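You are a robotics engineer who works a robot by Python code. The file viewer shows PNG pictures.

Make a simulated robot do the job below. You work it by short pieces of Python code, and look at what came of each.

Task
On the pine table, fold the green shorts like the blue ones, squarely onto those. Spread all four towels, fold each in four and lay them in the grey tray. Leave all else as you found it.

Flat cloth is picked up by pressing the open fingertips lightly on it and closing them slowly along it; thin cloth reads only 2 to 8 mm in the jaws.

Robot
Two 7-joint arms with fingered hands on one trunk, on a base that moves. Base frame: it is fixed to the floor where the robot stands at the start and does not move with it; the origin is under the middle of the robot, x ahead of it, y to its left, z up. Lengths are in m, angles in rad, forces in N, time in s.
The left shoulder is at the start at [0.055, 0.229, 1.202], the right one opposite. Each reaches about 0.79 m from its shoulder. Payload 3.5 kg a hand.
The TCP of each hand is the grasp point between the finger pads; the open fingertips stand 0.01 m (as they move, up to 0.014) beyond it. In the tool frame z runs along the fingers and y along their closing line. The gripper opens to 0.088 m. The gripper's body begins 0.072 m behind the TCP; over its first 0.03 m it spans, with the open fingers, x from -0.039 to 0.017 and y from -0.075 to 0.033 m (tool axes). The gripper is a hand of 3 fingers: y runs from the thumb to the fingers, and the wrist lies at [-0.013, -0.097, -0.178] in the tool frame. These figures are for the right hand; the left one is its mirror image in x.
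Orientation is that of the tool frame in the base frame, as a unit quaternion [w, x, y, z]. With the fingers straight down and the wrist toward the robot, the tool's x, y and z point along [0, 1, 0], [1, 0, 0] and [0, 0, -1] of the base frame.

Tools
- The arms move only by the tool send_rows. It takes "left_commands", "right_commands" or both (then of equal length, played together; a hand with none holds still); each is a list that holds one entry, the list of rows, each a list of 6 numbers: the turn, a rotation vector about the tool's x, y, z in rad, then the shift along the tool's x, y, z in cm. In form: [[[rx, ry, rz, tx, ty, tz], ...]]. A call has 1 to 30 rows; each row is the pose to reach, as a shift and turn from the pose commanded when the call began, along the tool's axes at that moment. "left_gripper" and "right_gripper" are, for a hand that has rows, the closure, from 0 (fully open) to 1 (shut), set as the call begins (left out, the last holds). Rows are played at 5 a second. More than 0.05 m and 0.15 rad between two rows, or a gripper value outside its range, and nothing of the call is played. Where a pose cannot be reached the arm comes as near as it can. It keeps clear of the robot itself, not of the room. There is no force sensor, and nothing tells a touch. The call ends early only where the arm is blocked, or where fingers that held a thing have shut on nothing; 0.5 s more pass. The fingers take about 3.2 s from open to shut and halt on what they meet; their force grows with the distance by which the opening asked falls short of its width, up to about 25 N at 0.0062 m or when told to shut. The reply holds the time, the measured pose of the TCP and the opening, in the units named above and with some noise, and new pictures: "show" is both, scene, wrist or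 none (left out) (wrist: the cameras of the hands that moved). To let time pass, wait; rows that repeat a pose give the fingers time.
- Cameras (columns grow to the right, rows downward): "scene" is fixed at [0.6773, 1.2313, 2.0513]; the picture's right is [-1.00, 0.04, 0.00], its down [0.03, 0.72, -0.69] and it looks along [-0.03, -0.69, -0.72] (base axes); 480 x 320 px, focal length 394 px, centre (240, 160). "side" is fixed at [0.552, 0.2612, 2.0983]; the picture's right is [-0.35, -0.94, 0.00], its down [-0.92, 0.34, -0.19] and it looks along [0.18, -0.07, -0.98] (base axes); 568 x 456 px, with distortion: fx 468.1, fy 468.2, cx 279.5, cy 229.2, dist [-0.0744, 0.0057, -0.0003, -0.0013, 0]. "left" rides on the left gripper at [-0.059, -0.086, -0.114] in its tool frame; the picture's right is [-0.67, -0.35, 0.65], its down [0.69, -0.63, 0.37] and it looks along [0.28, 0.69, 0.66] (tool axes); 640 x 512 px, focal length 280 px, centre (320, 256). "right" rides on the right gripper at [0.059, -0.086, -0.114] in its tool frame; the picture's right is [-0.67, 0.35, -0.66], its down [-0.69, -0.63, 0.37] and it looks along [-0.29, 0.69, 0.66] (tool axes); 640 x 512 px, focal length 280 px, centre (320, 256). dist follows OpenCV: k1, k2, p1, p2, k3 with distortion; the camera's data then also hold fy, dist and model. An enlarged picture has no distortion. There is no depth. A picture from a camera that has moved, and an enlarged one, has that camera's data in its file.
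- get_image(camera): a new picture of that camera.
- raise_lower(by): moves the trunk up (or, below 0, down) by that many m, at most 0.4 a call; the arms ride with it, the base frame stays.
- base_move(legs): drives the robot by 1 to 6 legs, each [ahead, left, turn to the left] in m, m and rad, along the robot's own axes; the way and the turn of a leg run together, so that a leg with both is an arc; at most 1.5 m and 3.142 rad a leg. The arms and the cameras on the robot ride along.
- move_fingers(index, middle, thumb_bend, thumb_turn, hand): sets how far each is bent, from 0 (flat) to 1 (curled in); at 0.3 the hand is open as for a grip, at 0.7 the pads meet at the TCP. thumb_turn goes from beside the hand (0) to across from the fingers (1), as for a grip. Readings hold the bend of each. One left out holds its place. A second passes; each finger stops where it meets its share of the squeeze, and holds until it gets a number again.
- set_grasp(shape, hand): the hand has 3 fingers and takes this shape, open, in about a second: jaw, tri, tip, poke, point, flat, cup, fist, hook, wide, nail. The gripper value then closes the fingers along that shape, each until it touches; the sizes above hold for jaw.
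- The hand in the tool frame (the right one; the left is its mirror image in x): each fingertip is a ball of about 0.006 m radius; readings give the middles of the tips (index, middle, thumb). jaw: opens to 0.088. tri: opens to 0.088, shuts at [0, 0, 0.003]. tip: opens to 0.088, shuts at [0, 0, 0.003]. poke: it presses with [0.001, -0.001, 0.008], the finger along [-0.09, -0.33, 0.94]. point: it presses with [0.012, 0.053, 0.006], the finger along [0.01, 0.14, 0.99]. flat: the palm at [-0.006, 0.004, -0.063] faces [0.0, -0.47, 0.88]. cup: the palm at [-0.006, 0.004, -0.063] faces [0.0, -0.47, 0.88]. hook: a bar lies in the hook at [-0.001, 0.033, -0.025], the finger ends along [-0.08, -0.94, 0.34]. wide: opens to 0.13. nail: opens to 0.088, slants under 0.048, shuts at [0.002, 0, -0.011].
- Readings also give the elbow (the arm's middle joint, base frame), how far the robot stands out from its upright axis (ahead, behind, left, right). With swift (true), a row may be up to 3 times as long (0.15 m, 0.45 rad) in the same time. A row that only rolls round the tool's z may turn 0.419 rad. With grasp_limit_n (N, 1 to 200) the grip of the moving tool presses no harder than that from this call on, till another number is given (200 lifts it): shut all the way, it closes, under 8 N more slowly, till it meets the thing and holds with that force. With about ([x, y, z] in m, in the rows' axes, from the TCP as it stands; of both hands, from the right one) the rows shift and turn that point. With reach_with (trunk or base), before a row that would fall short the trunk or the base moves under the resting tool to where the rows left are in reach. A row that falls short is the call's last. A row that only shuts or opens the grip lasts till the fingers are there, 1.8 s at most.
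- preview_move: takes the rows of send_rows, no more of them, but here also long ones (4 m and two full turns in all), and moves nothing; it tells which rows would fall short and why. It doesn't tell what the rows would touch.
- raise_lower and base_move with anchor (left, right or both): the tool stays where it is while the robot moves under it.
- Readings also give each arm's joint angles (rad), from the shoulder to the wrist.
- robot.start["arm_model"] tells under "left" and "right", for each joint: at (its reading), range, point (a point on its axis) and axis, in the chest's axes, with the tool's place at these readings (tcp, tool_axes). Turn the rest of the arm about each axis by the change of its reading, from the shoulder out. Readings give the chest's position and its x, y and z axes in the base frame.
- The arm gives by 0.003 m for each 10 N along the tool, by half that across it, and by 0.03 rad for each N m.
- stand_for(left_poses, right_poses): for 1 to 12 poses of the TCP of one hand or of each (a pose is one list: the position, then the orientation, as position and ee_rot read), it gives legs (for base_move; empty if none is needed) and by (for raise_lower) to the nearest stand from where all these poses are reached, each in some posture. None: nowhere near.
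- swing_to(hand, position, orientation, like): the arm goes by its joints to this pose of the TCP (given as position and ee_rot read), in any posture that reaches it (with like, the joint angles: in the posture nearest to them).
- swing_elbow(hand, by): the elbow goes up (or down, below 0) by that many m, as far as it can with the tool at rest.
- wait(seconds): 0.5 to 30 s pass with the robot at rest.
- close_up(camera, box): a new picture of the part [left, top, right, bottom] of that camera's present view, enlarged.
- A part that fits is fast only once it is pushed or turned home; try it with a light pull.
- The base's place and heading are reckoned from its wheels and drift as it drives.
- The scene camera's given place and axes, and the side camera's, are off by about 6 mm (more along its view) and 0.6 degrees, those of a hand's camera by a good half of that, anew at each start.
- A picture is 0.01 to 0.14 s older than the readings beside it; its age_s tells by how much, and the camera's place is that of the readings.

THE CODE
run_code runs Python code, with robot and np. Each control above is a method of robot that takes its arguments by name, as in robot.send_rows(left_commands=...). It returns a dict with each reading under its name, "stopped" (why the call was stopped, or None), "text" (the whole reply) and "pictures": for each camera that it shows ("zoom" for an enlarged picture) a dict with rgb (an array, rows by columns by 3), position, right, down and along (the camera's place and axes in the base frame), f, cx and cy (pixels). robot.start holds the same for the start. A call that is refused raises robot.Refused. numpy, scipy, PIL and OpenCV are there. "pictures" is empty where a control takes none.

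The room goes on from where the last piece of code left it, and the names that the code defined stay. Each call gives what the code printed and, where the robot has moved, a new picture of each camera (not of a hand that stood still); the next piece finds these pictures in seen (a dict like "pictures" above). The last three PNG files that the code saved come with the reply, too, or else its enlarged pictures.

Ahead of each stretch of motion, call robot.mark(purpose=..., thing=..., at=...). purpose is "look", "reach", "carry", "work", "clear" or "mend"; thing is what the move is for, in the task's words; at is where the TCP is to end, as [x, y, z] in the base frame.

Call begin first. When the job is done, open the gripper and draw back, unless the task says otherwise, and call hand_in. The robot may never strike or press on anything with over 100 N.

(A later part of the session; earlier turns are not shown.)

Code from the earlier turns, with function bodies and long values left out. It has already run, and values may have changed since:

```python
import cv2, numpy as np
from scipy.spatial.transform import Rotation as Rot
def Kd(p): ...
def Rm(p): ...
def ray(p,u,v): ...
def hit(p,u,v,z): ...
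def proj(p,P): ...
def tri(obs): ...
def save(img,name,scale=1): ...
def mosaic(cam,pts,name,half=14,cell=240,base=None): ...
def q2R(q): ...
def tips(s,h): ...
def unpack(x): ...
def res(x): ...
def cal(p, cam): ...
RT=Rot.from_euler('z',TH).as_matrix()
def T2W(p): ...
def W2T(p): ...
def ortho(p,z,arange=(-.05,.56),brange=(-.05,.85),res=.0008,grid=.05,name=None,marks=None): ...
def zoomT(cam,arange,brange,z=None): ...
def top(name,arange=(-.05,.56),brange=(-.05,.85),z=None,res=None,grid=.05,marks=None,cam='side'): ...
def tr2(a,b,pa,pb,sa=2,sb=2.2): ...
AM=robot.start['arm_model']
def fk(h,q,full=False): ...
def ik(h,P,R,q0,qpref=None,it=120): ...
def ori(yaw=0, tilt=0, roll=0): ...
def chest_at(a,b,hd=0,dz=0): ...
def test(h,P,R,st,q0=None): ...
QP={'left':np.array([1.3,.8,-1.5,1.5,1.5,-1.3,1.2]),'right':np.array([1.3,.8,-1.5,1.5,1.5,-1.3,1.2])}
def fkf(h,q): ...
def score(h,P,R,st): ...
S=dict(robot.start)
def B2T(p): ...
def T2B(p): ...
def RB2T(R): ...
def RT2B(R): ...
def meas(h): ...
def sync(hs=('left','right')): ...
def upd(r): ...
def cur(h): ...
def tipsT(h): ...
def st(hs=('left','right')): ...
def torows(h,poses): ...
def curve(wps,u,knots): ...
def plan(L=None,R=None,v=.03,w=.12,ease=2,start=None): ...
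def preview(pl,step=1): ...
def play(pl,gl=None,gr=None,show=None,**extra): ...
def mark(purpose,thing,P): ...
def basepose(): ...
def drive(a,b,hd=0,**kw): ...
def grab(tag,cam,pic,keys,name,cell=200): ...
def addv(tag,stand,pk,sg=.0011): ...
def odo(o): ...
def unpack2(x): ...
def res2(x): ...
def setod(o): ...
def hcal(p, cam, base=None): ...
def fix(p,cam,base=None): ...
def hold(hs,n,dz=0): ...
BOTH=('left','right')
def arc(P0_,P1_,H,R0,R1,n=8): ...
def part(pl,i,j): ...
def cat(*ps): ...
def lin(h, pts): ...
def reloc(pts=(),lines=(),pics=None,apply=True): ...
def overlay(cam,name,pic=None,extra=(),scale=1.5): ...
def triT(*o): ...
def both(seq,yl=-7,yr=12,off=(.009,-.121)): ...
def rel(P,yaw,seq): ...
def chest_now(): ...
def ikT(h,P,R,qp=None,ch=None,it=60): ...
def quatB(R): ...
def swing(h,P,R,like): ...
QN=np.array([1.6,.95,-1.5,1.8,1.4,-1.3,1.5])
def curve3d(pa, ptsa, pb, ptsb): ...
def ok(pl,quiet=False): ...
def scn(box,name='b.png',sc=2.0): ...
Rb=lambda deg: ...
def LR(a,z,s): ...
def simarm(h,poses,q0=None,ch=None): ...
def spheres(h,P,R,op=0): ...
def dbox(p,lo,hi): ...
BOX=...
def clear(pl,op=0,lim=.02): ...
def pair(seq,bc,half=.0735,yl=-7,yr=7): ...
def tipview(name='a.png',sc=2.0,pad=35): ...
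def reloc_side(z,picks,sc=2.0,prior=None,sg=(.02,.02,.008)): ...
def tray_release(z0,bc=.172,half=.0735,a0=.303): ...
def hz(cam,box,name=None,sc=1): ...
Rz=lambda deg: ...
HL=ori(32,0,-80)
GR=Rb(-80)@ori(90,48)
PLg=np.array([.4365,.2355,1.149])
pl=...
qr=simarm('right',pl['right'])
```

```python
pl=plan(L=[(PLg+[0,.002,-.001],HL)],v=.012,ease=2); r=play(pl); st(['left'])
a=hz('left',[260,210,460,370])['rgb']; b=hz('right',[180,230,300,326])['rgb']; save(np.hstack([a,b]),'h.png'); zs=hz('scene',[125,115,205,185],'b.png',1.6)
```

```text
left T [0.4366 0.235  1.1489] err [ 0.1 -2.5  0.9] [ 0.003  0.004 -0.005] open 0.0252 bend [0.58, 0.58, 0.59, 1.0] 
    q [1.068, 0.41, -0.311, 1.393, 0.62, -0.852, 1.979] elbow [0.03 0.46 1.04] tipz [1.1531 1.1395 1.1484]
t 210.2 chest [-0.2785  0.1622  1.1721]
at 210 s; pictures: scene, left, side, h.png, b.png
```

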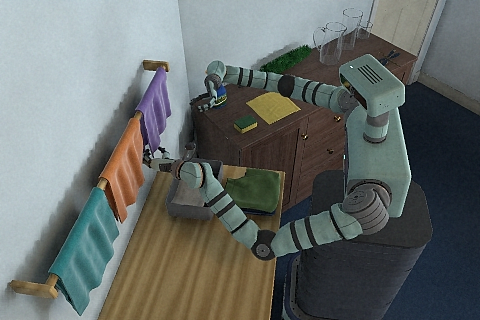

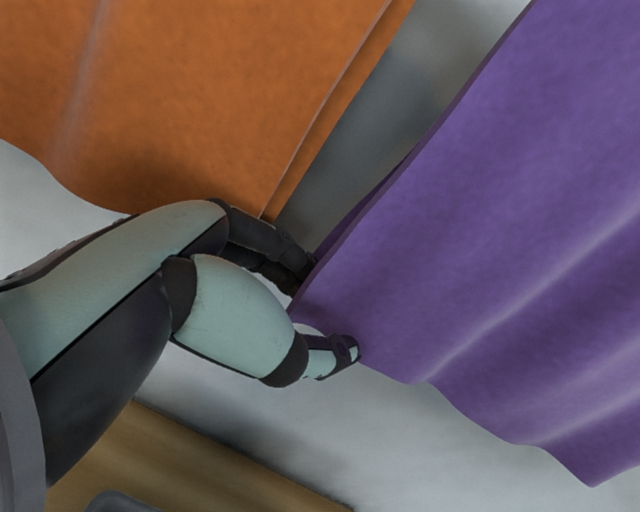

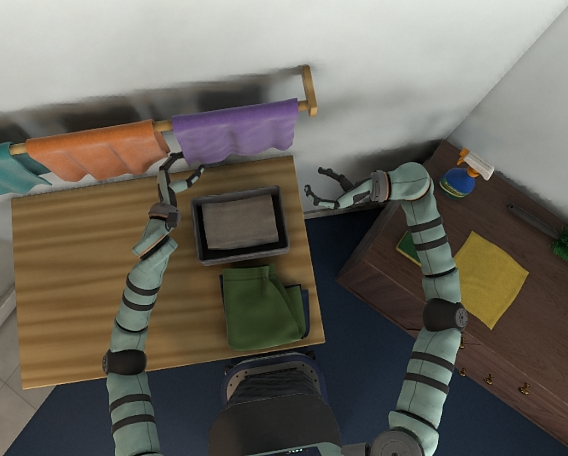

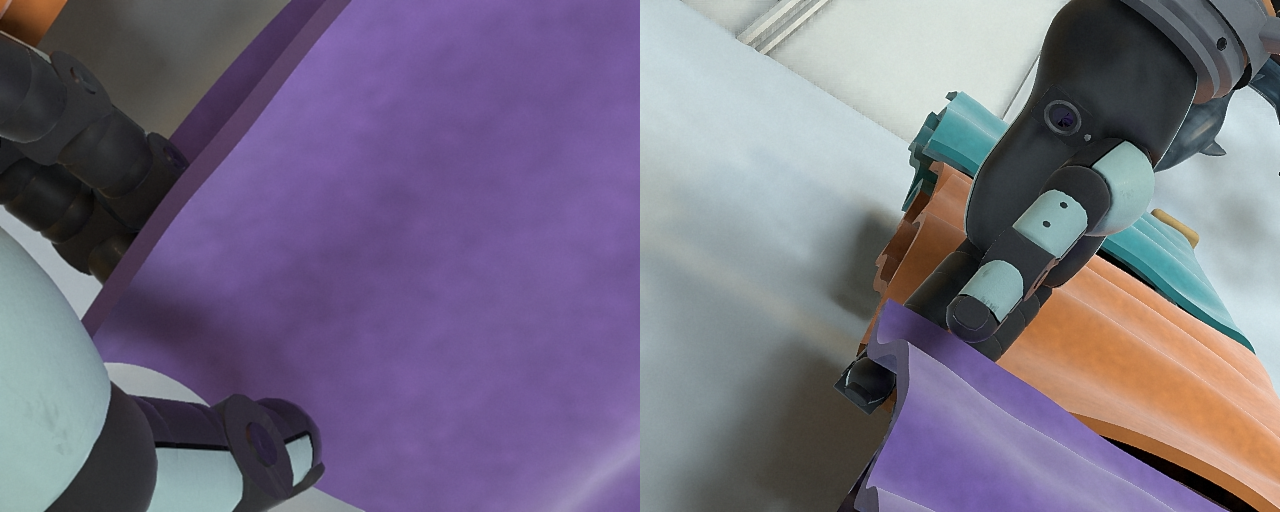

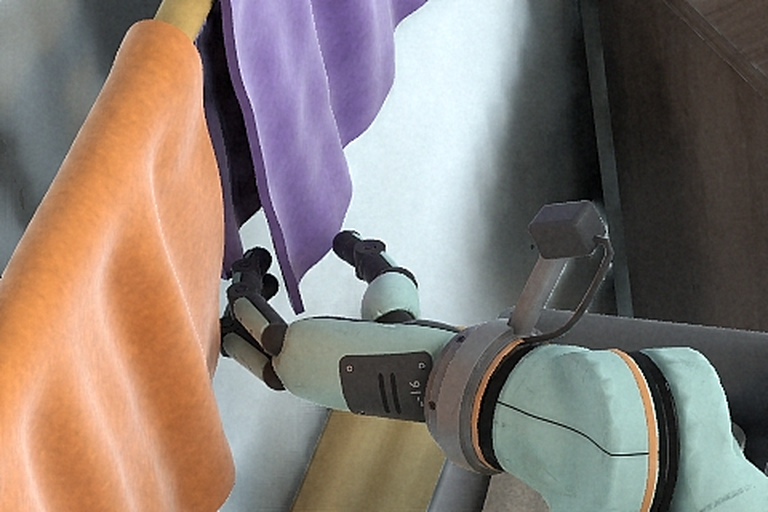

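```python
r=play(hold(['left'],4),gl=1,grasp_limit_n=10); print(S['left_fingertips'],S['left_bend'])
mark('work','purple towel',[.35,.234,1.172])
pl=plan(L=[([.395,.236,1.153],Rb(10)@HL),([.35,.234,1.172],Rb(22)@HL)],v=.015,ease=2); r=play(pl); st(['left'])
zr=hz('right',[150,230,430,454],'a.png',1.4); zd=hz('side',[160,95,340,239],'b.png',1.6); zs=hz('scene',[125,75,225,175],'c.png',1.6)
```

```text
[[-0.0043, 0.0056, 0.0048], [0.0084, 0.0013, 0.0041], [-0.001, -0.0041, 0.0035]] [0.66, 0.71, 0.32, 1.0]
left T [0.3502 0.2316 1.1725] err [ 0.2 -2.4  0.5] [ 0.004 -0.003 -0.003] open 0.0 bend [0.65, 0.71, 0.32, 1.0] 
    q [1.115, 0.449, -0.237, 1.714, 1.07, -1.686, 2.426] elbow [0.04 0.47 1.05] tipz [1.1754 1.1632 1.1734]
t 214.7 chest [-0.2783  0.1622  1.1708]
at 215 s; pictures: scene, left, side, a.png, b.png, c.png
```

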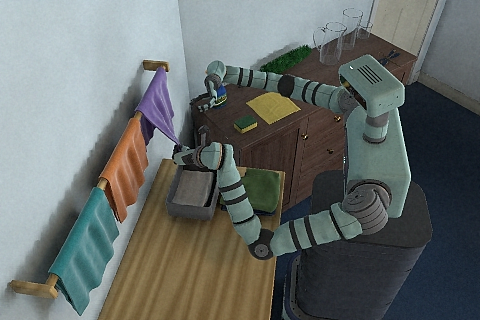

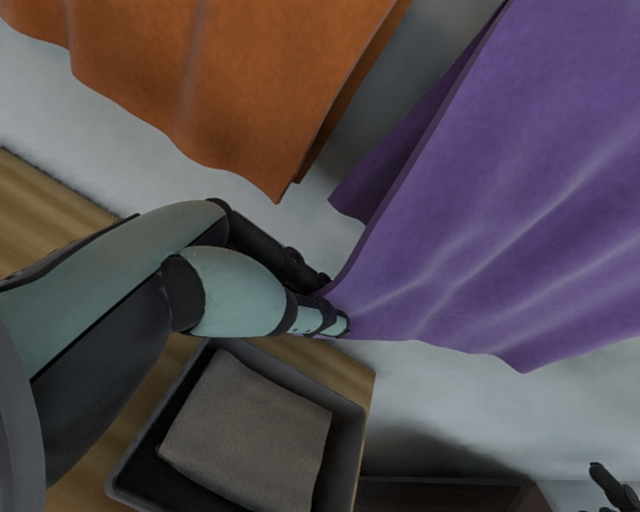

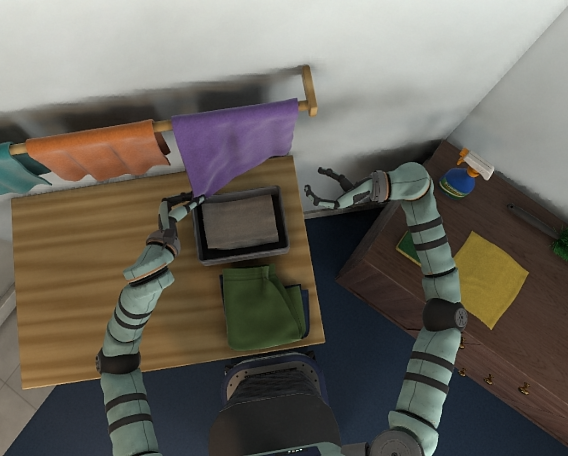

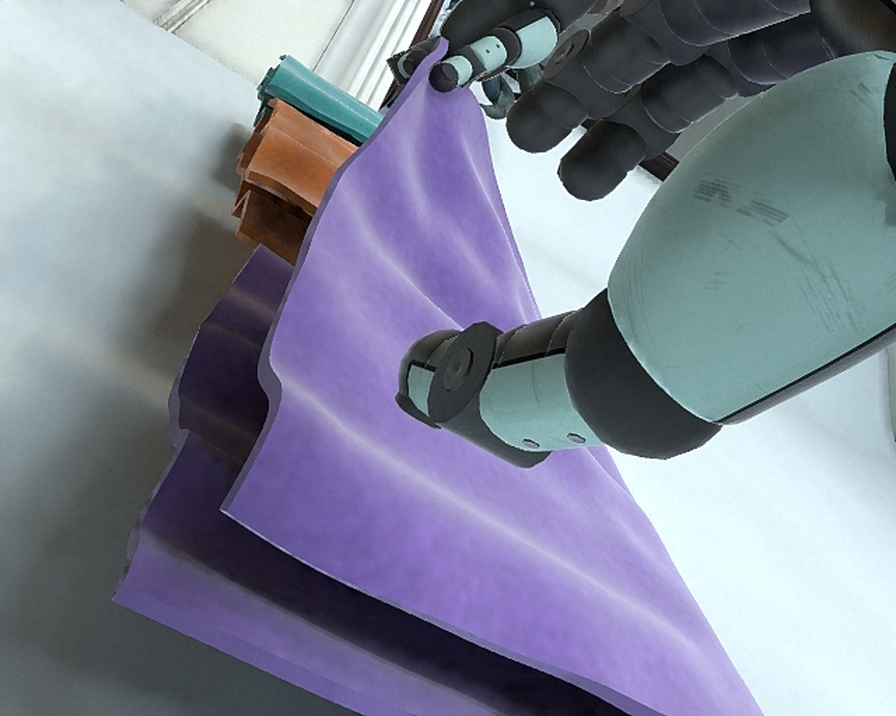

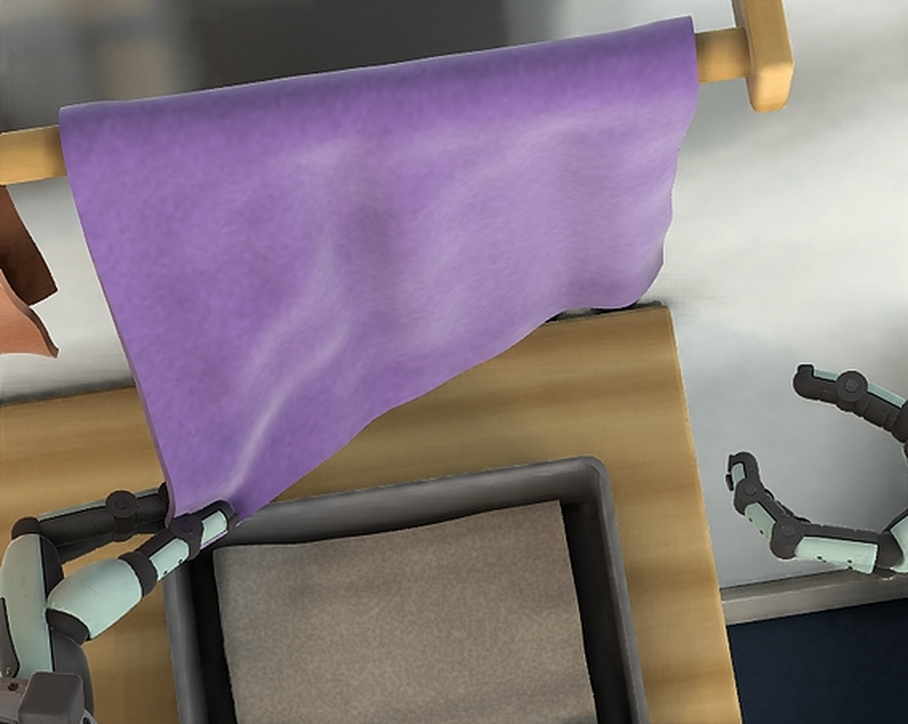

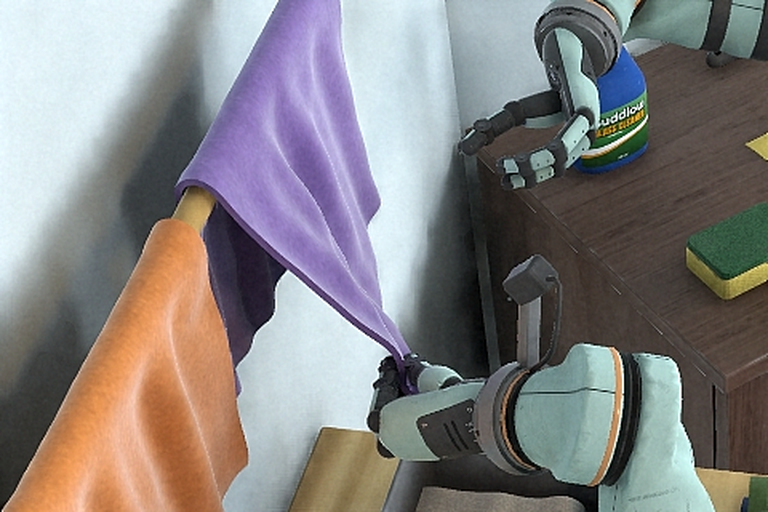

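```python
print('front',triT((zr,222/1.4,511/1.4),(zd,662/1.6,262/1.6)))
curve3d(zd,np.array([(650,290),(630,306),(590,306),(555,316)])/1.6,zr,np.array([(222,511),(240,470),(268,425),(272,390),(262,360),(280,300)])/1.4)
for a in [.45,.458,.466]:
    o,r_=ray(zr,113/1.4,600/1.4); t=(a-W2T(o)[0])/(RT.T@r_)[0]; print('back right',W2T(o+r_*t))
GR2=Rb(-90)@ori(68,42); PRg=np.array([.434,.043,1.162])
a0,b0,h0=basepose(); ch=chest_at(a0+.043,b0,np.degrees(h0)); simarm('right',[(PRg-.04*GR2[:,2],GR2),(PRg,GR2)],None,ch)
mark('reach','purple towel',PRg)
r=upd(robot.base_move(legs=[[.043,0,0]],anchor='left')); sync(); print(np.round(basepose(),4),r['text'][-300:]); st()
```

```text
front (array([0.4393, 0.0255, 1.1433]), [0.0015, 0.0015])
(406, 181) [0.4259 0.0336 1.1439] 0.0
(394, 191) [0.4208 0.0431 1.1418] 0.0
(369, 191) [0.4238 0.0602 1.1408] 0.0
(347, 198) [0.4215 0.0759 1.1412] 0.0001
back right [0.45   0.0024 1.1303]
back right [0.458  0.0134 1.1329]
back right [0.466  0.0243 1.1355]
right sim q [ 1.12  0.59 -0.35  0.87 -0.86  1.35 -0.25] elbow [ 0.08 -0.17  1.07] min elbow z 1.04 limit margin 0.83 err 0.0
[-0.2446  0.1612  0.01  ] 
right_elbow: [0.487, -0.074, 1.118]
trunk travel left (down, up): [-0.247, 0.207]
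robot x, y, heading: [0.2482, 0.3717, -0.167]
stands out: [0.67, 0.26, 0.38, 0.48]
chest position: [0.2559, 0.3716, 1.1709]
chest axes: [[0.9788, -0.1678, -0.1174], [0.1691, 0.9856, 0.0006], [0.1156, -0.0205, 0.9931]]
left T [0.3482 0.2314 1.1734] err [0. 0. 0.] [0. 0. 0.] open 0.0 bend [0.65, 0.71, 0.32, 1.0] 
    q [1.058, 0.466, -0.236, 1.902, 1.136, -1.838, 2.574] elbow [0.08 0.48 1.04] tipz [1.1762 1.1641 1.1743]
right T [ 0.3966 -0.013   1.1503] err [0. 0. 0.] [0. 0. 0.] open 0.039 bend [0.52, 0.52, 0.53, 1.0] 
    q [1.178, 0.864, -0.543, 0.972, -1.03, 1.564, -0.035] elbow [ 0.07 -0.24  1.12] tipz [1.1481 1.1623 1.1462]
t 216.5 chest [-0.237   0.1625  1.1709]
at 217 s; pictures: scene, right, side
```

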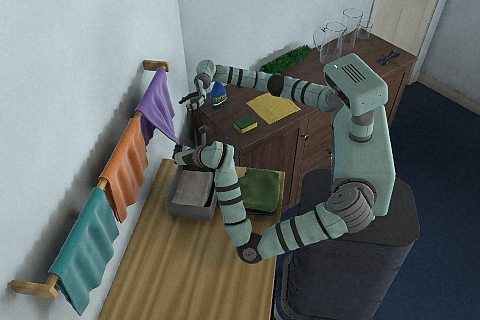

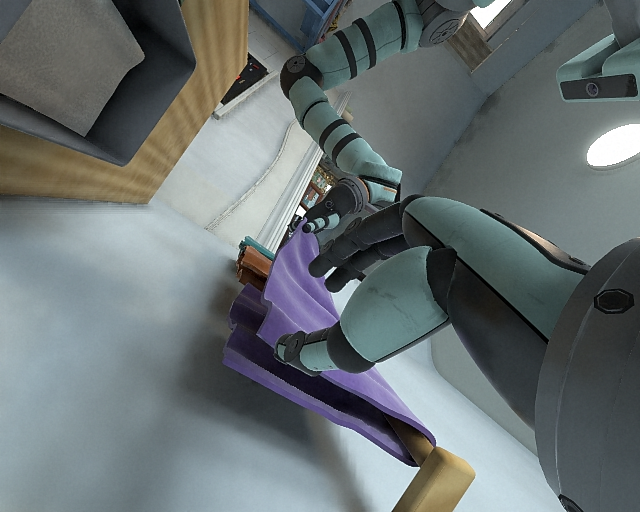

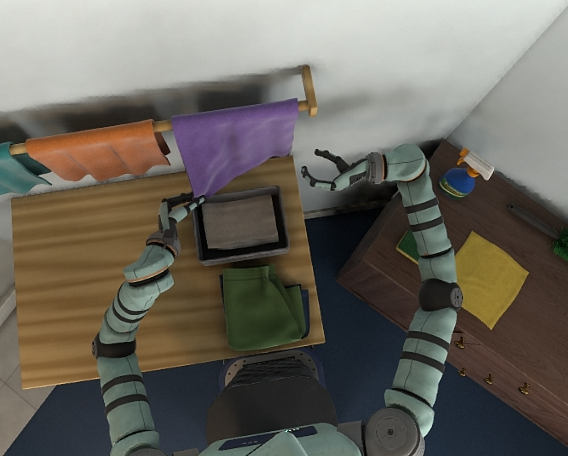

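```python
pl=plan(R=[([.408,.008,1.153],Rb(-86)@ori(76,44)),([.432,.034,1.158],GR2),([.434,.049,1.160],GR2)],v=.009,w=.08,ease=2)
simarm('right',pl['right'])
if ok(pl):
    r=play(pl); st(['right']); print(tipsT('right'))
    zr=hz('right',[180,230,420,422],'a.png',1.4); zd=hz('side',[250,110,340,182],'b.png',1.4)
```

```text
right sim q [ 1.11  0.57 -0.35  0.89 -0.87  1.32 -0.24] elbow [ 0.08 -0.17  1.06] min elbow z 1.06 limit margin 0.86 err 0.0
right T [0.435  0.0498 1.1595] err [ 1.   0.8 -0.5] [-0.005  0.001  0.005] open 0.039 bend [0.52, 0.52, 0.53, 1.0] 
    q [1.101, 0.578, -0.351, 0.918, -0.86, 1.307, -0.232] elbow [ 0.08 -0.17  1.06] tipz [1.1626 1.176  1.1526]
t 220.8 chest [-0.2357  0.1628  1.1708]
[[0.4208 0.0711 1.1626]
 [0.4197 0.0665 1.176 ]
 [0.4544 0.034  1.1526]]
at 221 s; pictures: scene, right, side, a.png, b.png
```

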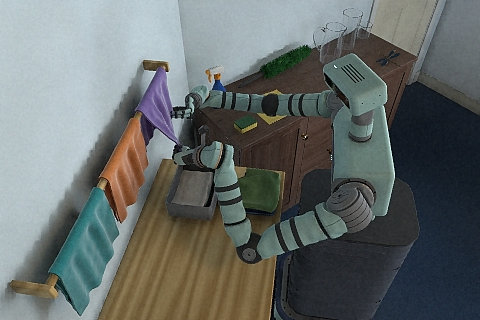

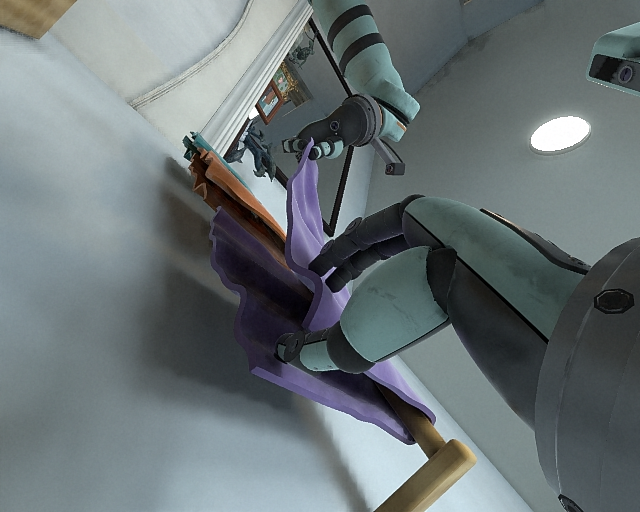

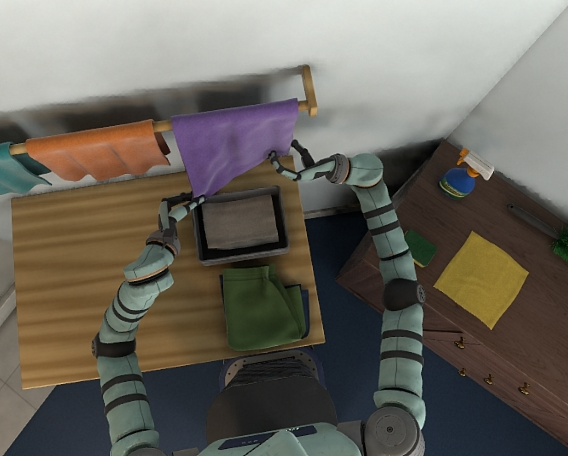

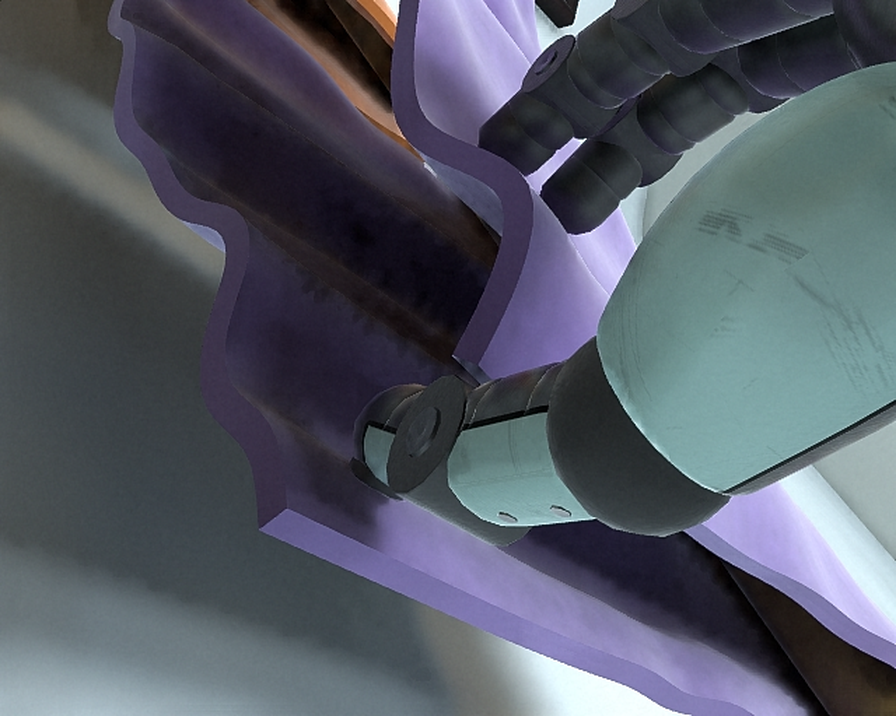

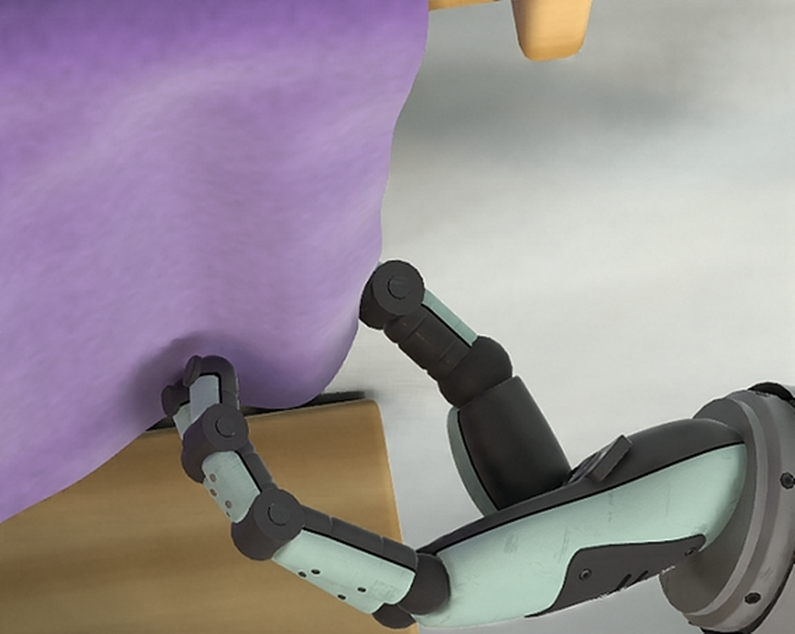

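```python
r=play(hold(['right'],6),gr=1,grasp_limit_n=10); print(S['right_fingertips'],S['right_bend'])
hz('right',[200,230,420,406],'a.png',1.2)
def qmul(a,b): return np.r_[a[0]*b[0]-a[1:]@b[1:],a[0]*b[1:]+b[0]*a[1:]+np.cross(a[1:],b[1:])]
def qv(v): 
    v=np.array(v,float); t=np.linalg.norm(v); return np.r_[np.cos(t/2),np.sin(t/2)*v/max(t,1e-9)]
def twist(Rs,rb,th):
    qh=np.array([1.,0,0,0])
    for A,B in zip(Rs,Rs[1:]): qh=qmul(qv(Rot.from_matrix(B@A.T).as_rotvec()),qh)
    qc=qmul(qv([0,0,np.radians(th)]),qv([0,np.radians(rb),0])); return round(np.degrees(2*np.arccos(np.clip(qh@qc,-1,1))))
for f in [ori(0,-20),ori(-30,-10),ori(0,0),ori(20,-20)]: print('left',twist([HL,f],180,0),twist([HL,f],180,-90),twist([HL,f],90,-90))
for f in [ori(0,20),ori(30,20),ori(60,20),ori(85,0)]: print('right',twist([GR2,ori(68,42),f],180,0),twist([GR2,ori(68,42),f],180,-90),twist([GR2,ori(68,42),f],90,-90))
pl=plan(L=[([.31,.233,1.205],ori(25,0,-62)),([.235,.236,1.29],ori(5,5,-40)),([.14,.24,1.385],ori(-10,5,-20))],R=[([.335,.039,1.195],Rb(-62)@ori(68,40)),([.235,.04,1.29],Rb(-28)@ori(62,32)),([.14,.043,1.385],ori(50,25))],v=.028,w=.11,ease=3)
print(len(pl['left']),max(np.linalg.norm(a[0]-b[0]) for a,b in zip(pl['left'],pl['right']))); ql=simarm('left',pl['left']); qr=simarm('right',pl['right']); ok(pl)
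```

```text
[[0.0062, 0.004, 0.0034], [-0.009, 0.0056, 0.0039], [0.0003, -0.0078, 0.0047]] [0.67, 0.7, 0.7, 1.0]
left 145 104 39
left 171 119 54
left 160 112 59
left 133 100 47
right 93 90 31
right 84 104 56
right 83 123 84
right 89 150 113
19 0.20102959203826354
left sim q [ 1.96  0.95 -0.49  1.77  2.48 -2.36  2.15] elbow [0.06 0.52 1.33] min elbow z 1.04 limit margin 0.38 err 0.0
right sim q [ 2.85  1.54 -1.9   1.93 -1.06  0.97  2.97] elbow [-0.12 -0.3   1.39] min elbow z 1.04 limit margin 0.03 err 0.009
at 224 s; pictures: scene, right, side, a.png
```

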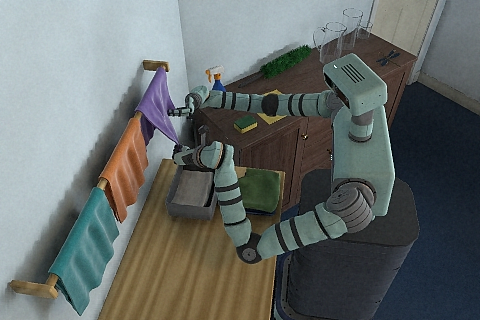

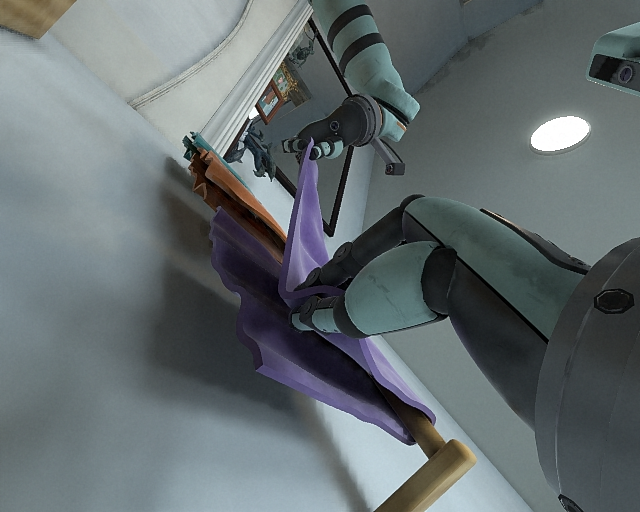

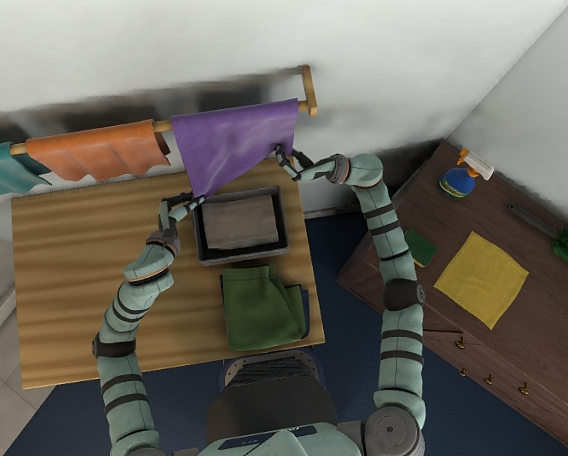

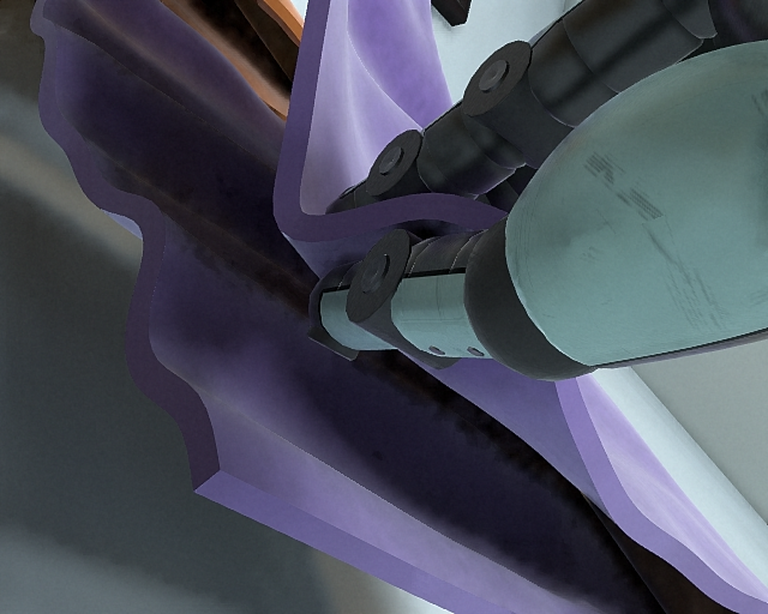

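```python
import time
st(BOTH)
print(basepose())
```

```text
left T [0.3498 0.2316 1.1726] err [ 1.6  0.2 -0.8] [0.001 0.001 0.001] open 0.0 bend [0.65, 0.71, 0.32, 1.0] 
    q [1.059, 0.466, -0.236, 1.901, 1.136, -1.836, 2.573] elbow [0.08 0.48 1.04] tipz [1.1754 1.1633 1.1735]
right T [0.4349 0.0497 1.1595] err [ 0.9  0.7 -0.5] [-0.003  0.002  0.003] open 0.0 bend [0.67, 0.7, 0.7, 1.0] 
    q [1.101, 0.576, -0.351, 0.918, -0.86, 1.307, -0.23] elbow [ 0.08 -0.17  1.06] tipz [1.1557 1.1704 1.1582]
t 223.9 chest [-0.2357  0.1628  1.1708]
(np.float64(-0.244699323093643), np.float64(0.16122270923994064), np.float64(0.009987543094164423))
at 224 s; pictures: none, as the robot has not moved
```

```python
print(BOX); print(QN); print(QP); print(AM['right']['range'],AM['left']['range'])
p=robot.get_image(camera='scene')['pictures']['scene']; save(p['rgb'],'a.png',2.2)
p=robot.get_image(camera='side')['pictures']['side']; save(p['rgb'],'b.png',2)
```

```text
{'nearwall': ([0.247, 0.054, 0.86], [0.251, 0.286, 0.946]), 'farwall': ([0.411, 0.054, 0.86], [0.415, 0.286, 0.946]), 'lwall': ([0.247, 0.282, 0.86], [0.415, 0.286, 0.946]), 'rwall': ([0.247, 0.054, 0.86], [0.415, 0.058, 0.946]), 'shorts': ([0.015, 0.02, 0.86], [0.23, 0.25, 0.925]), 'wall': ([0.52, -1, 0], [0.6, 2, 2]), 'table': ([0, 0, 0.8], [0.52, 0.8, 0.864]), 'rail': ([0.433, -0.03, 1.3], [0.457, 0.85, 1.325]), 'purple': ([0.425, 0.02, 1.134], [0.47, 0.255, 1.33]), 'orange': ([0.42, 0.29, 1.134], [0.47, 0.52, 1.33]), 'teal': ([0.42, 0.55, 1.134], [0.47, 0.79, 1.33])}
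[ 1.6   0.95 -1.5   1.8   1.4  -1.3   1.5 ]
{'left': array([ 1.3,  0.8, -1.5,  1.5,  1.5, -1.3,  1.2]), 'right': array([ 1.3,  0.8, -1.5,  1.5,  1.5, -1.3,  1.2])}
[[-1.15192, 2.96706], [-0.40143, 2.56563], [-2.56563, 2.56563], [0.03491, 2.51327], [-2.86234, 2.86234], [-2.86234, 2.86234], [-3.00197, 3.00197]] [[-1.15192, 2.96706], [-0.40143, 2.56563], [-2.56563, 2.56563], [0.03491, 2.51327], [-2.86234, 2.86234], [-2.86234, 2.86234], [-3.00197, 3.00197]]
at 224 s; pictures: a.png, b.png
```

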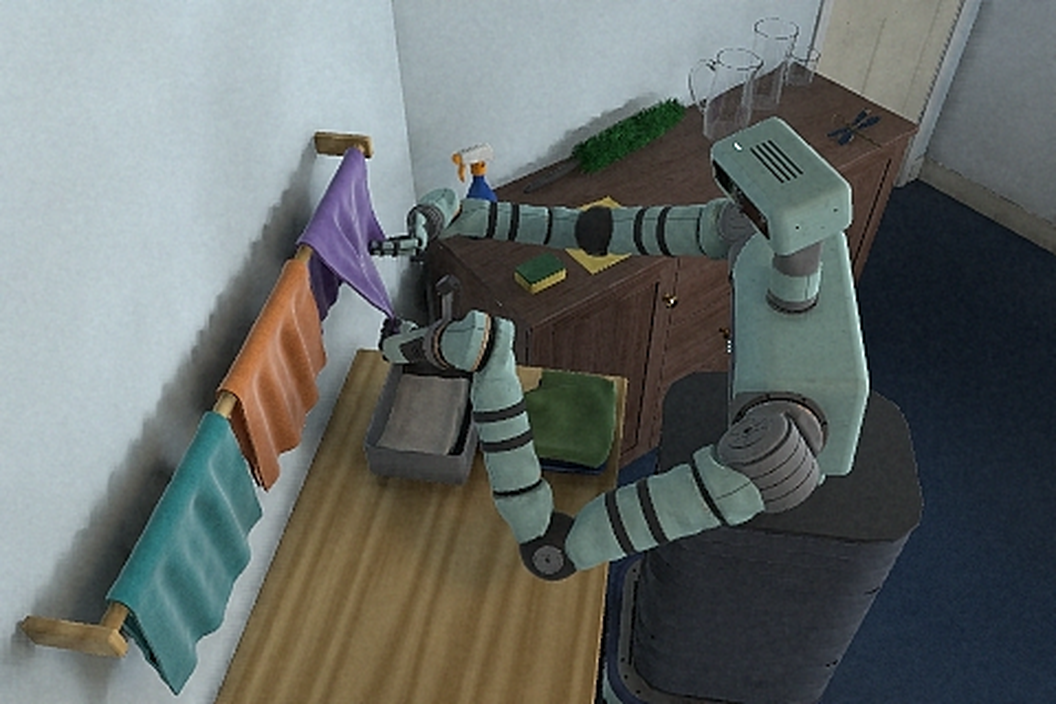

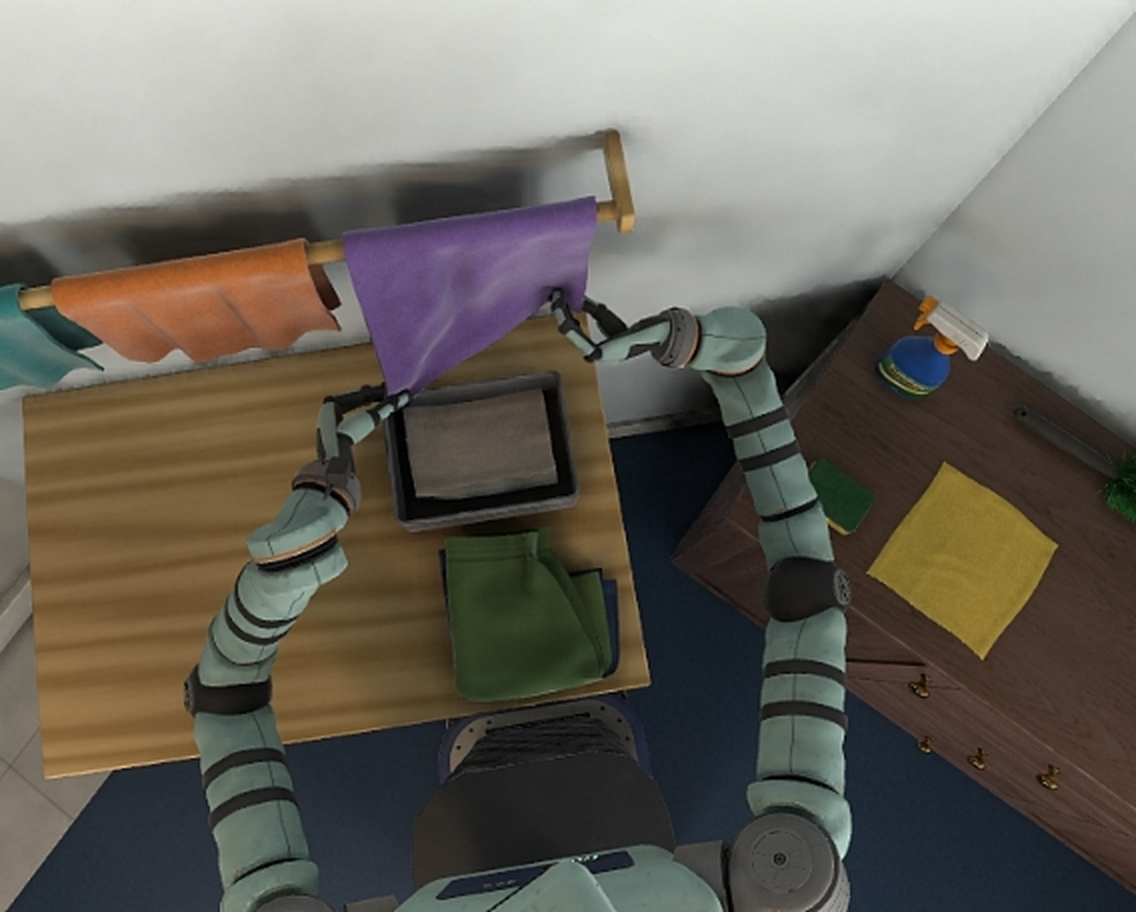

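```python
def trace(h,poses,q0=None,ch=None,every=2):
    c,A=ch or chest_now(); q=np.array(S[h+'_joint angles'] if q0 is None else q0,float)
    for i,(P,R) in enumerate(poses):
        q,e=ik(h,A.T@(np.array(P)-c),A.T@R,q,None,it=12); pts=fk(h,q,True)[2]
        if i%every==0 or i==len(poses)-1: print(i,np.round(P,3),np.round(q,2),'el',np.round(c+A@pts[3],2),'wr',np.round(c+A@pts[5],2),round(e,3))
    return q
trace('right',pl['right']); trace('left',pl['left'])
print(AM['right'])
```

```text
0 [0.428 0.048 1.161] [ 1.07  0.59 -0.35  0.98 -0.85  1.25 -0.17] el [ 0.08 -0.18  1.06] wr [ 0.36 -0.13  1.1 ] 0.0
2 [0.399 0.044 1.168] [ 0.96  0.68 -0.34  1.27 -0.82  1.02  0.15] el [ 0.06 -0.21  1.04] wr [ 0.32 -0.14  1.12] 0.0
4 [0.355 0.04  1.185] [ 0.89  0.86 -0.38  1.59 -0.78  0.73  0.62] el [ 0.03 -0.26  1.06] wr [ 0.27 -0.14  1.16] 0.0
6 [0.317 0.039 1.206] [ 0.92  1.1  -0.48  1.83 -0.73  0.46  1.08] el [ 0.  -0.3  1.1] wr [ 0.22 -0.14  1.2 ] 0.0
8 [0.284 0.039 1.237] [ 1.14  1.38 -0.71  1.99 -0.67  0.25  1.55] el [-0.02 -0.33  1.19] wr [ 0.18 -0.13  1.25] 0.0
10 [0.253 0.04  1.272] [ 1.67  1.58 -1.18  2.09 -0.68  0.19  2.01] el [-0.05 -0.33  1.28] wr [ 0.14 -0.13  1.31] 0.0
12 [0.219 0.04  1.305] [ 2.27  1.64 -1.68  2.11 -0.93  0.32  2.55] el [-0.09 -0.32  1.33] wr [ 0.11 -0.12  1.37] 0.0
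14 [0.184 0.041 1.34 ] [ 2.56  1.63 -1.79  2.07 -1.1   0.6   2.88] el [-0.1  -0.32  1.35] wr [ 0.08 -0.1   1.43] 0.0
16 [0.153 0.042 1.371] [ 2.72  1.58 -1.81  1.98 -1.11  0.88  2.97] el [-0.11 -0.3   1.37] wr [ 0.05 -0.09  1.48] 0.006
18 [0.14  0.043 1.385] [ 2.85  1.54 -1.9   1.93 -1.06  0.97  2.97] el [-0.12 -0.3   1.39] wr [ 0.04 -0.09  1.51] 0.008
0 [0.346 0.231 1.174] [ 1.05  0.47 -0.24  1.91  1.13 -1.82  2.55] el [0.08 0.48 1.04] wr [0.19 0.33 1.26] 0.0
2 [0.337 0.232 1.181] [ 1.05  0.5  -0.24  1.95  1.13 -1.81  2.47] el [0.08 0.49 1.04] wr [0.18 0.33 1.26] 0.0
4 [0.32  0.233 1.196] [ 1.06  0.54 -0.25  2.01  1.15 -1.8   2.36] el [0.07 0.5  1.05] wr [0.16 0.34 1.27] 0.0
6 [0.3   0.233 1.215] [ 1.11  0.6  -0.24  2.04  1.28 -1.85  2.28] el [0.08 0.51 1.07] wr [0.15 0.34 1.29] 0.0
8 [0.277 0.234 1.242] [ 1.23  0.67 -0.24  2.03  1.51 -1.96  2.24] el [0.09 0.52 1.11] wr [0.14 0.35 1.34] 0.0
10 [0.25  0.235 1.273] [ 1.37  0.75 -0.26  1.99  1.75 -2.06  2.21] el [0.09 0.53 1.16] wr [0.13 0.35 1.38] 0.0
12 [0.221 0.237 1.305] [ 1.52  0.82 -0.3   1.94  1.98 -2.15  2.19] el [0.09 0.53 1.21] wr [0.11 0.35 1.43] 0.0
14 [0.187 0.238 1.339] [ 1.7   0.89 -0.37  1.88  2.2  -2.24  2.18] el [0.08 0.53 1.26] wr [0.08 0.34 1.48] 0.0
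16 [0.155 0.239 1.371] [ 1.88  0.93 -0.45  1.8   2.4  -2.32  2.16] el [0.07 0.53 1.31] wr [0.06 0.33 1.52] 0.0
18 [0.14  0.24  1.385] [ 1.96  0.95 -0.49  1.77  2.48 -2.36  2.15] el [0.06 0.52 1.33] wr [0.04 0.33 1.54] 0.0
{'at': [2.37295, 0.83828, -1.30917, 1.36485, 2.37278, -2.06647, 1.75982], 'range': [[-1.15192, 2.96706], [-0.40143, 2.56563], [-2.56563, 2.56563], [0.03491, 2.51327], [-2.86234, 2.86234], [-2.86234, 2.86234], [-3.00197, 3.00197]], 'point': [[0.0371, -0.1741, 0.0008], [0.0509, -0.2314, 0.0335], [0.1047, -0.2592, 0.1005], [0.2347, -0.2967, 0.2647], [0.2758, -0.2316, 0.322], [0.3295, -0.063, 0.4025], [0.3676, -0.063, 0.3629]], 'axis': [[-0.0006, -0.9556, 0.2947], [0.7204, -0.2048, -0.6626], [0.5951, -0.308, 0.7423], [-0.788, -0.0424, 0.6142], [0.276, 0.8674, 0.414], [0.9598, 0.1617, 0.2293], [0.6932, 0.0007, -0.7208]], 'slides': [False, False, False, False, False, False, False], 'tcp': [0.447, -0.0502, 0.2376], 'tool_axes': [[0.0006, 1.0, 0.0016], [0.9928, -0.0007, 0.1199], [0.1199, 0.0015, -0.9928]]}
at 224 s; pictures: none, as the robot has not moved
```

```python
def jpath(h,Ps,q0,qend,ch=None,prof=None):
    # poses along positions Ps whose wrist joints run from q0 to qend; q1..q4 near the joint-space line
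    c,A=ch or chest_now(); n=len(Ps); out=[]; qs=[]
    Ps=np.array(Ps); P0_=c+A@fk(h,q0)[0]
    s=np.cumsum(np.linalg.norm(np.diff(np.vstack([P0_,Ps]),axis=0),axis=1)); s=s/s[-1]
    if prof is not None: s=prof
    for P,u in zip(Ps,s):
        qd=np.array(q0)+(np.array(qend)-q0)*u; q=qd.copy()
        for it in range(30):
            p,r,pts,axs=fk(h,q,True); J=np.cross(axs,p-pts).T[:,:4]; e=A.T@(P-c)-p
            q[:4]+=J.T@np.linalg.solve(J@J.T+1e-6*np.eye(3),e)
        out.append((P,A@fk(h,q)[1])); qs.append(q)
    return out,np.array(qs)
def descr(R):
    return 'z',np.round(R[:,2],2),'y',np.round(R[:,1],2)
q0=np.array(S['right_joint angles'])
for Rend in [ori(50,25),ori(60,35),ori(40,40)]:
    qe,e,el,wr=ikT('right',[.14,.043,1.385],Rend,qp=QN); print(np.round(qe,2),round(e,4),np.round(el,2),np.round(wr,2))
qe=ikT('right',[.14,.043,1.385],ori(50,25),qp=QN)[0]
Ps=[p for p,_ in pl['right']]
out,qs=jpath('right',Ps,q0,qe)
prev=cur('right')[1]
for (P,R),q in zip(out,qs):
    print(np.round(P,3),np.round(q,2),descr(R),round(Rot.from_matrix(R@prev.T).magnitude(),3)); prev=R
trace('right',out)
```

```text
[ 1.92  1.41 -0.7   1.92  2.36 -1.42  0.81] 0.0 [-0.02 -0.3   1.32] [ 0.04 -0.09  1.51]
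[ 1.56  1.33 -0.32  1.95  2.32 -1.32  0.63] 0.0 [ 0.   -0.31  1.26] [ 0.06 -0.12  1.48]
[ 1.97  1.61 -0.82  2.18  1.95 -1.05  1.02] 0.0 [-0.08 -0.33  1.32] [ 0.   -0.09  1.46]
[0.428 0.048 1.161] [ 1.08  0.59 -0.36  0.96 -0.82  1.28 -0.22] ('z', array([0.74, 0.62, 0.25]), 'y', array([-0.67,  0.68,  0.29])) 0.011
[0.416 0.047 1.164] [ 1.03  0.63 -0.39  1.07 -0.72  1.19 -0.18] ('z', array([0.75, 0.61, 0.26]), 'y', array([-0.66,  0.68,  0.32])) 0.039
[0.399 0.044 1.168] [ 0.97  0.69 -0.43  1.22 -0.56  1.06 -0.13] ('z', array([0.76, 0.6 , 0.25]), 'y', array([-0.64,  0.66,  0.39])) 0.072
[0.376 0.042 1.176] [ 0.91  0.78 -0.47  1.4  -0.36  0.88 -0.07] ('z', array([0.78, 0.58, 0.22]), 'y', array([-0.6 ,  0.63,  0.49])) 0.113
[0.355 0.04  1.185] [ 0.86  0.86 -0.5   1.56 -0.16  0.72 -0.01] ('z', array([0.8 , 0.58, 0.16]), 'y', array([-0.55,  0.6 ,  0.59])) 0.12
[0.335 0.039 1.195] [ 0.84  0.96 -0.52  1.71  0.02  0.56  0.06] ('z', array([0.81, 0.58, 0.09]), 'y', array([-0.48,  0.58,  0.66])) 0.12
[0.317 0.039 1.206] [ 0.84  1.05 -0.53  1.84  0.21  0.4   0.11] ('z', array([ 0.82,  0.58, -0.  ]), 'y', array([-0.4 ,  0.57,  0.72])) 0.117
[0.3   0.039 1.221] [ 0.86  1.15 -0.53  1.96  0.4   0.24  0.18] ('z', array([ 0.82,  0.57, -0.1 ]), 'y', array([-0.31,  0.57,  0.76])) 0.117
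[0.284 0.039 1.237] [ 0.91  1.25 -0.53  2.06  0.59  0.08  0.24] ('z', array([ 0.81,  0.55, -0.21]), 'y', array([-0.21,  0.6 ,  0.77])) 0.117
[0.269 0.039 1.254] [ 0.98  1.35 -0.54  2.14  0.79 -0.09  0.3 ] ('z', array([ 0.8 ,  0.51, -0.31]), 'y', array([-0.11,  0.63,  0.77])) 0.117
[0.253 0.04  1.272] [ 1.09  1.43 -0.55  2.19  0.99 -0.27  0.37] ('z', array([ 0.78,  0.46, -0.41]), 'y', array([-0.  ,  0.66,  0.75])) 0.117
[0.236 0.04  1.289] [ 1.23  1.49 -0.57  2.23  1.2  -0.44  0.43] ('z', array([ 0.76,  0.41, -0.5 ]), 'y', array([0.1 , 0.69, 0.72])) 0.114
[0.219 0.04  1.305] [ 1.37  1.53 -0.6   2.24  1.4  -0.61  0.5 ] ('z', array([ 0.72,  0.37, -0.59]), 'y', array([0.2 , 0.7 , 0.69])) 0.112
[0.202 0.041 1.323] [ 1.51  1.54 -0.62  2.23  1.61 -0.79  0.57] ('z', array([ 0.67,  0.34, -0.67]), 'y', array([0.3 , 0.7 , 0.65])) 0.115
[0.184 0.041 1.34 ] [ 1.65  1.52 -0.65  2.18  1.82 -0.97  0.63] ('z', array([ 0.59,  0.32, -0.74]), 'y', array([0.4 , 0.69, 0.61])) 0.124
[0.167 0.042 1.358] [ 1.77  1.49 -0.67  2.1   2.03 -1.15  0.7 ] ('z', array([ 0.49,  0.31, -0.82]), 'y', array([0.48, 0.68, 0.55])) 0.138
[0.153 0.042 1.371] [ 1.85  1.45 -0.68  2.01  2.2  -1.28  0.76] ('z', array([ 0.39,  0.32, -0.87]), 'y', array([0.54, 0.68, 0.49])) 0.115
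[0.144 0.043 1.38 ] [ 1.9   1.43 -0.69  1.95  2.31 -1.38  0.79] ('z', array([ 0.31,  0.32, -0.89]), 'y', array([0.57, 0.69, 0.45])) 0.082
[0.14  0.043 1.385] [ 1.92  1.41 -0.7   1.92  2.36 -1.42  0.81] ('z', array([ 0.27,  0.32, -0.91]), 'y', array([0.58, 0.69, 0.42])) 0.042
0 [0.428 0.048 1.161] [ 1.08  0.58 -0.34  0.96 -0.85  1.28 -0.21] el [ 0.08 -0.18  1.06] wr [ 0.36 -0.13  1.1 ] 0.0
2 [0.399 0.044 1.168] [ 0.94  0.6  -0.28  1.22 -0.78  1.1  -0.03] el [ 0.06 -0.2   1.03] wr [ 0.33 -0.13  1.1 ] 0.0
4 [0.355 0.04  1.185] [ 0.78  0.67 -0.24  1.56 -0.68  0.78  0.34] el [ 0.02 -0.23  1.  ] wr [ 0.27 -0.13  1.11] 0.0
6 [0.317 0.039 1.206] [ 0.74  0.85 -0.29  1.84 -0.58  0.42  0.77] el [-0.   -0.27  1.03] wr [ 0.22 -0.13  1.15] 0.0
8 [0.284 0.039 1.237] [ 0.87  1.2  -0.46  2.05 -0.41  0.07  1.22] el [-0.02 -0.32  1.12] wr [ 0.17 -0.12  1.21] 0.0
10 [0.253 0.04  1.272] [ 1.42  1.58 -0.98  2.21 -0.06 -0.15  1.45] el [-0.05 -0.34  1.25] wr [ 0.12 -0.11  1.28] 0.0
12 [0.219 0.04  1.305] [ 2.51  1.66 -1.96  2.26  0.79 -0.21  1.02] el [-0.1  -0.32  1.34] wr [ 0.08 -0.1   1.35] 0.0
14 [0.184 0.041 1.34 ] [ 2.94  1.61 -2.2   2.19  1.87 -0.43  0.41] el [-0.13 -0.31  1.37] wr [ 0.05 -0.09  1.42] 0.001
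16 [0.153 0.042 1.371] [ 2.94  1.56 -2.04  2.03  2.42 -0.78  0.34] el [-0.13 -0.3   1.39] wr [ 0.04 -0.09  1.48] 0.0
18 [0.14  0.043 1.385] [ 2.94  1.52 -2.01  1.93  2.63 -0.94  0.33] el [-0.13 -0.29  1.4 ] wr [ 0.04 -0.09  1.51] 0.0
at 224 s; pictures: none, as the robot has not moved
```

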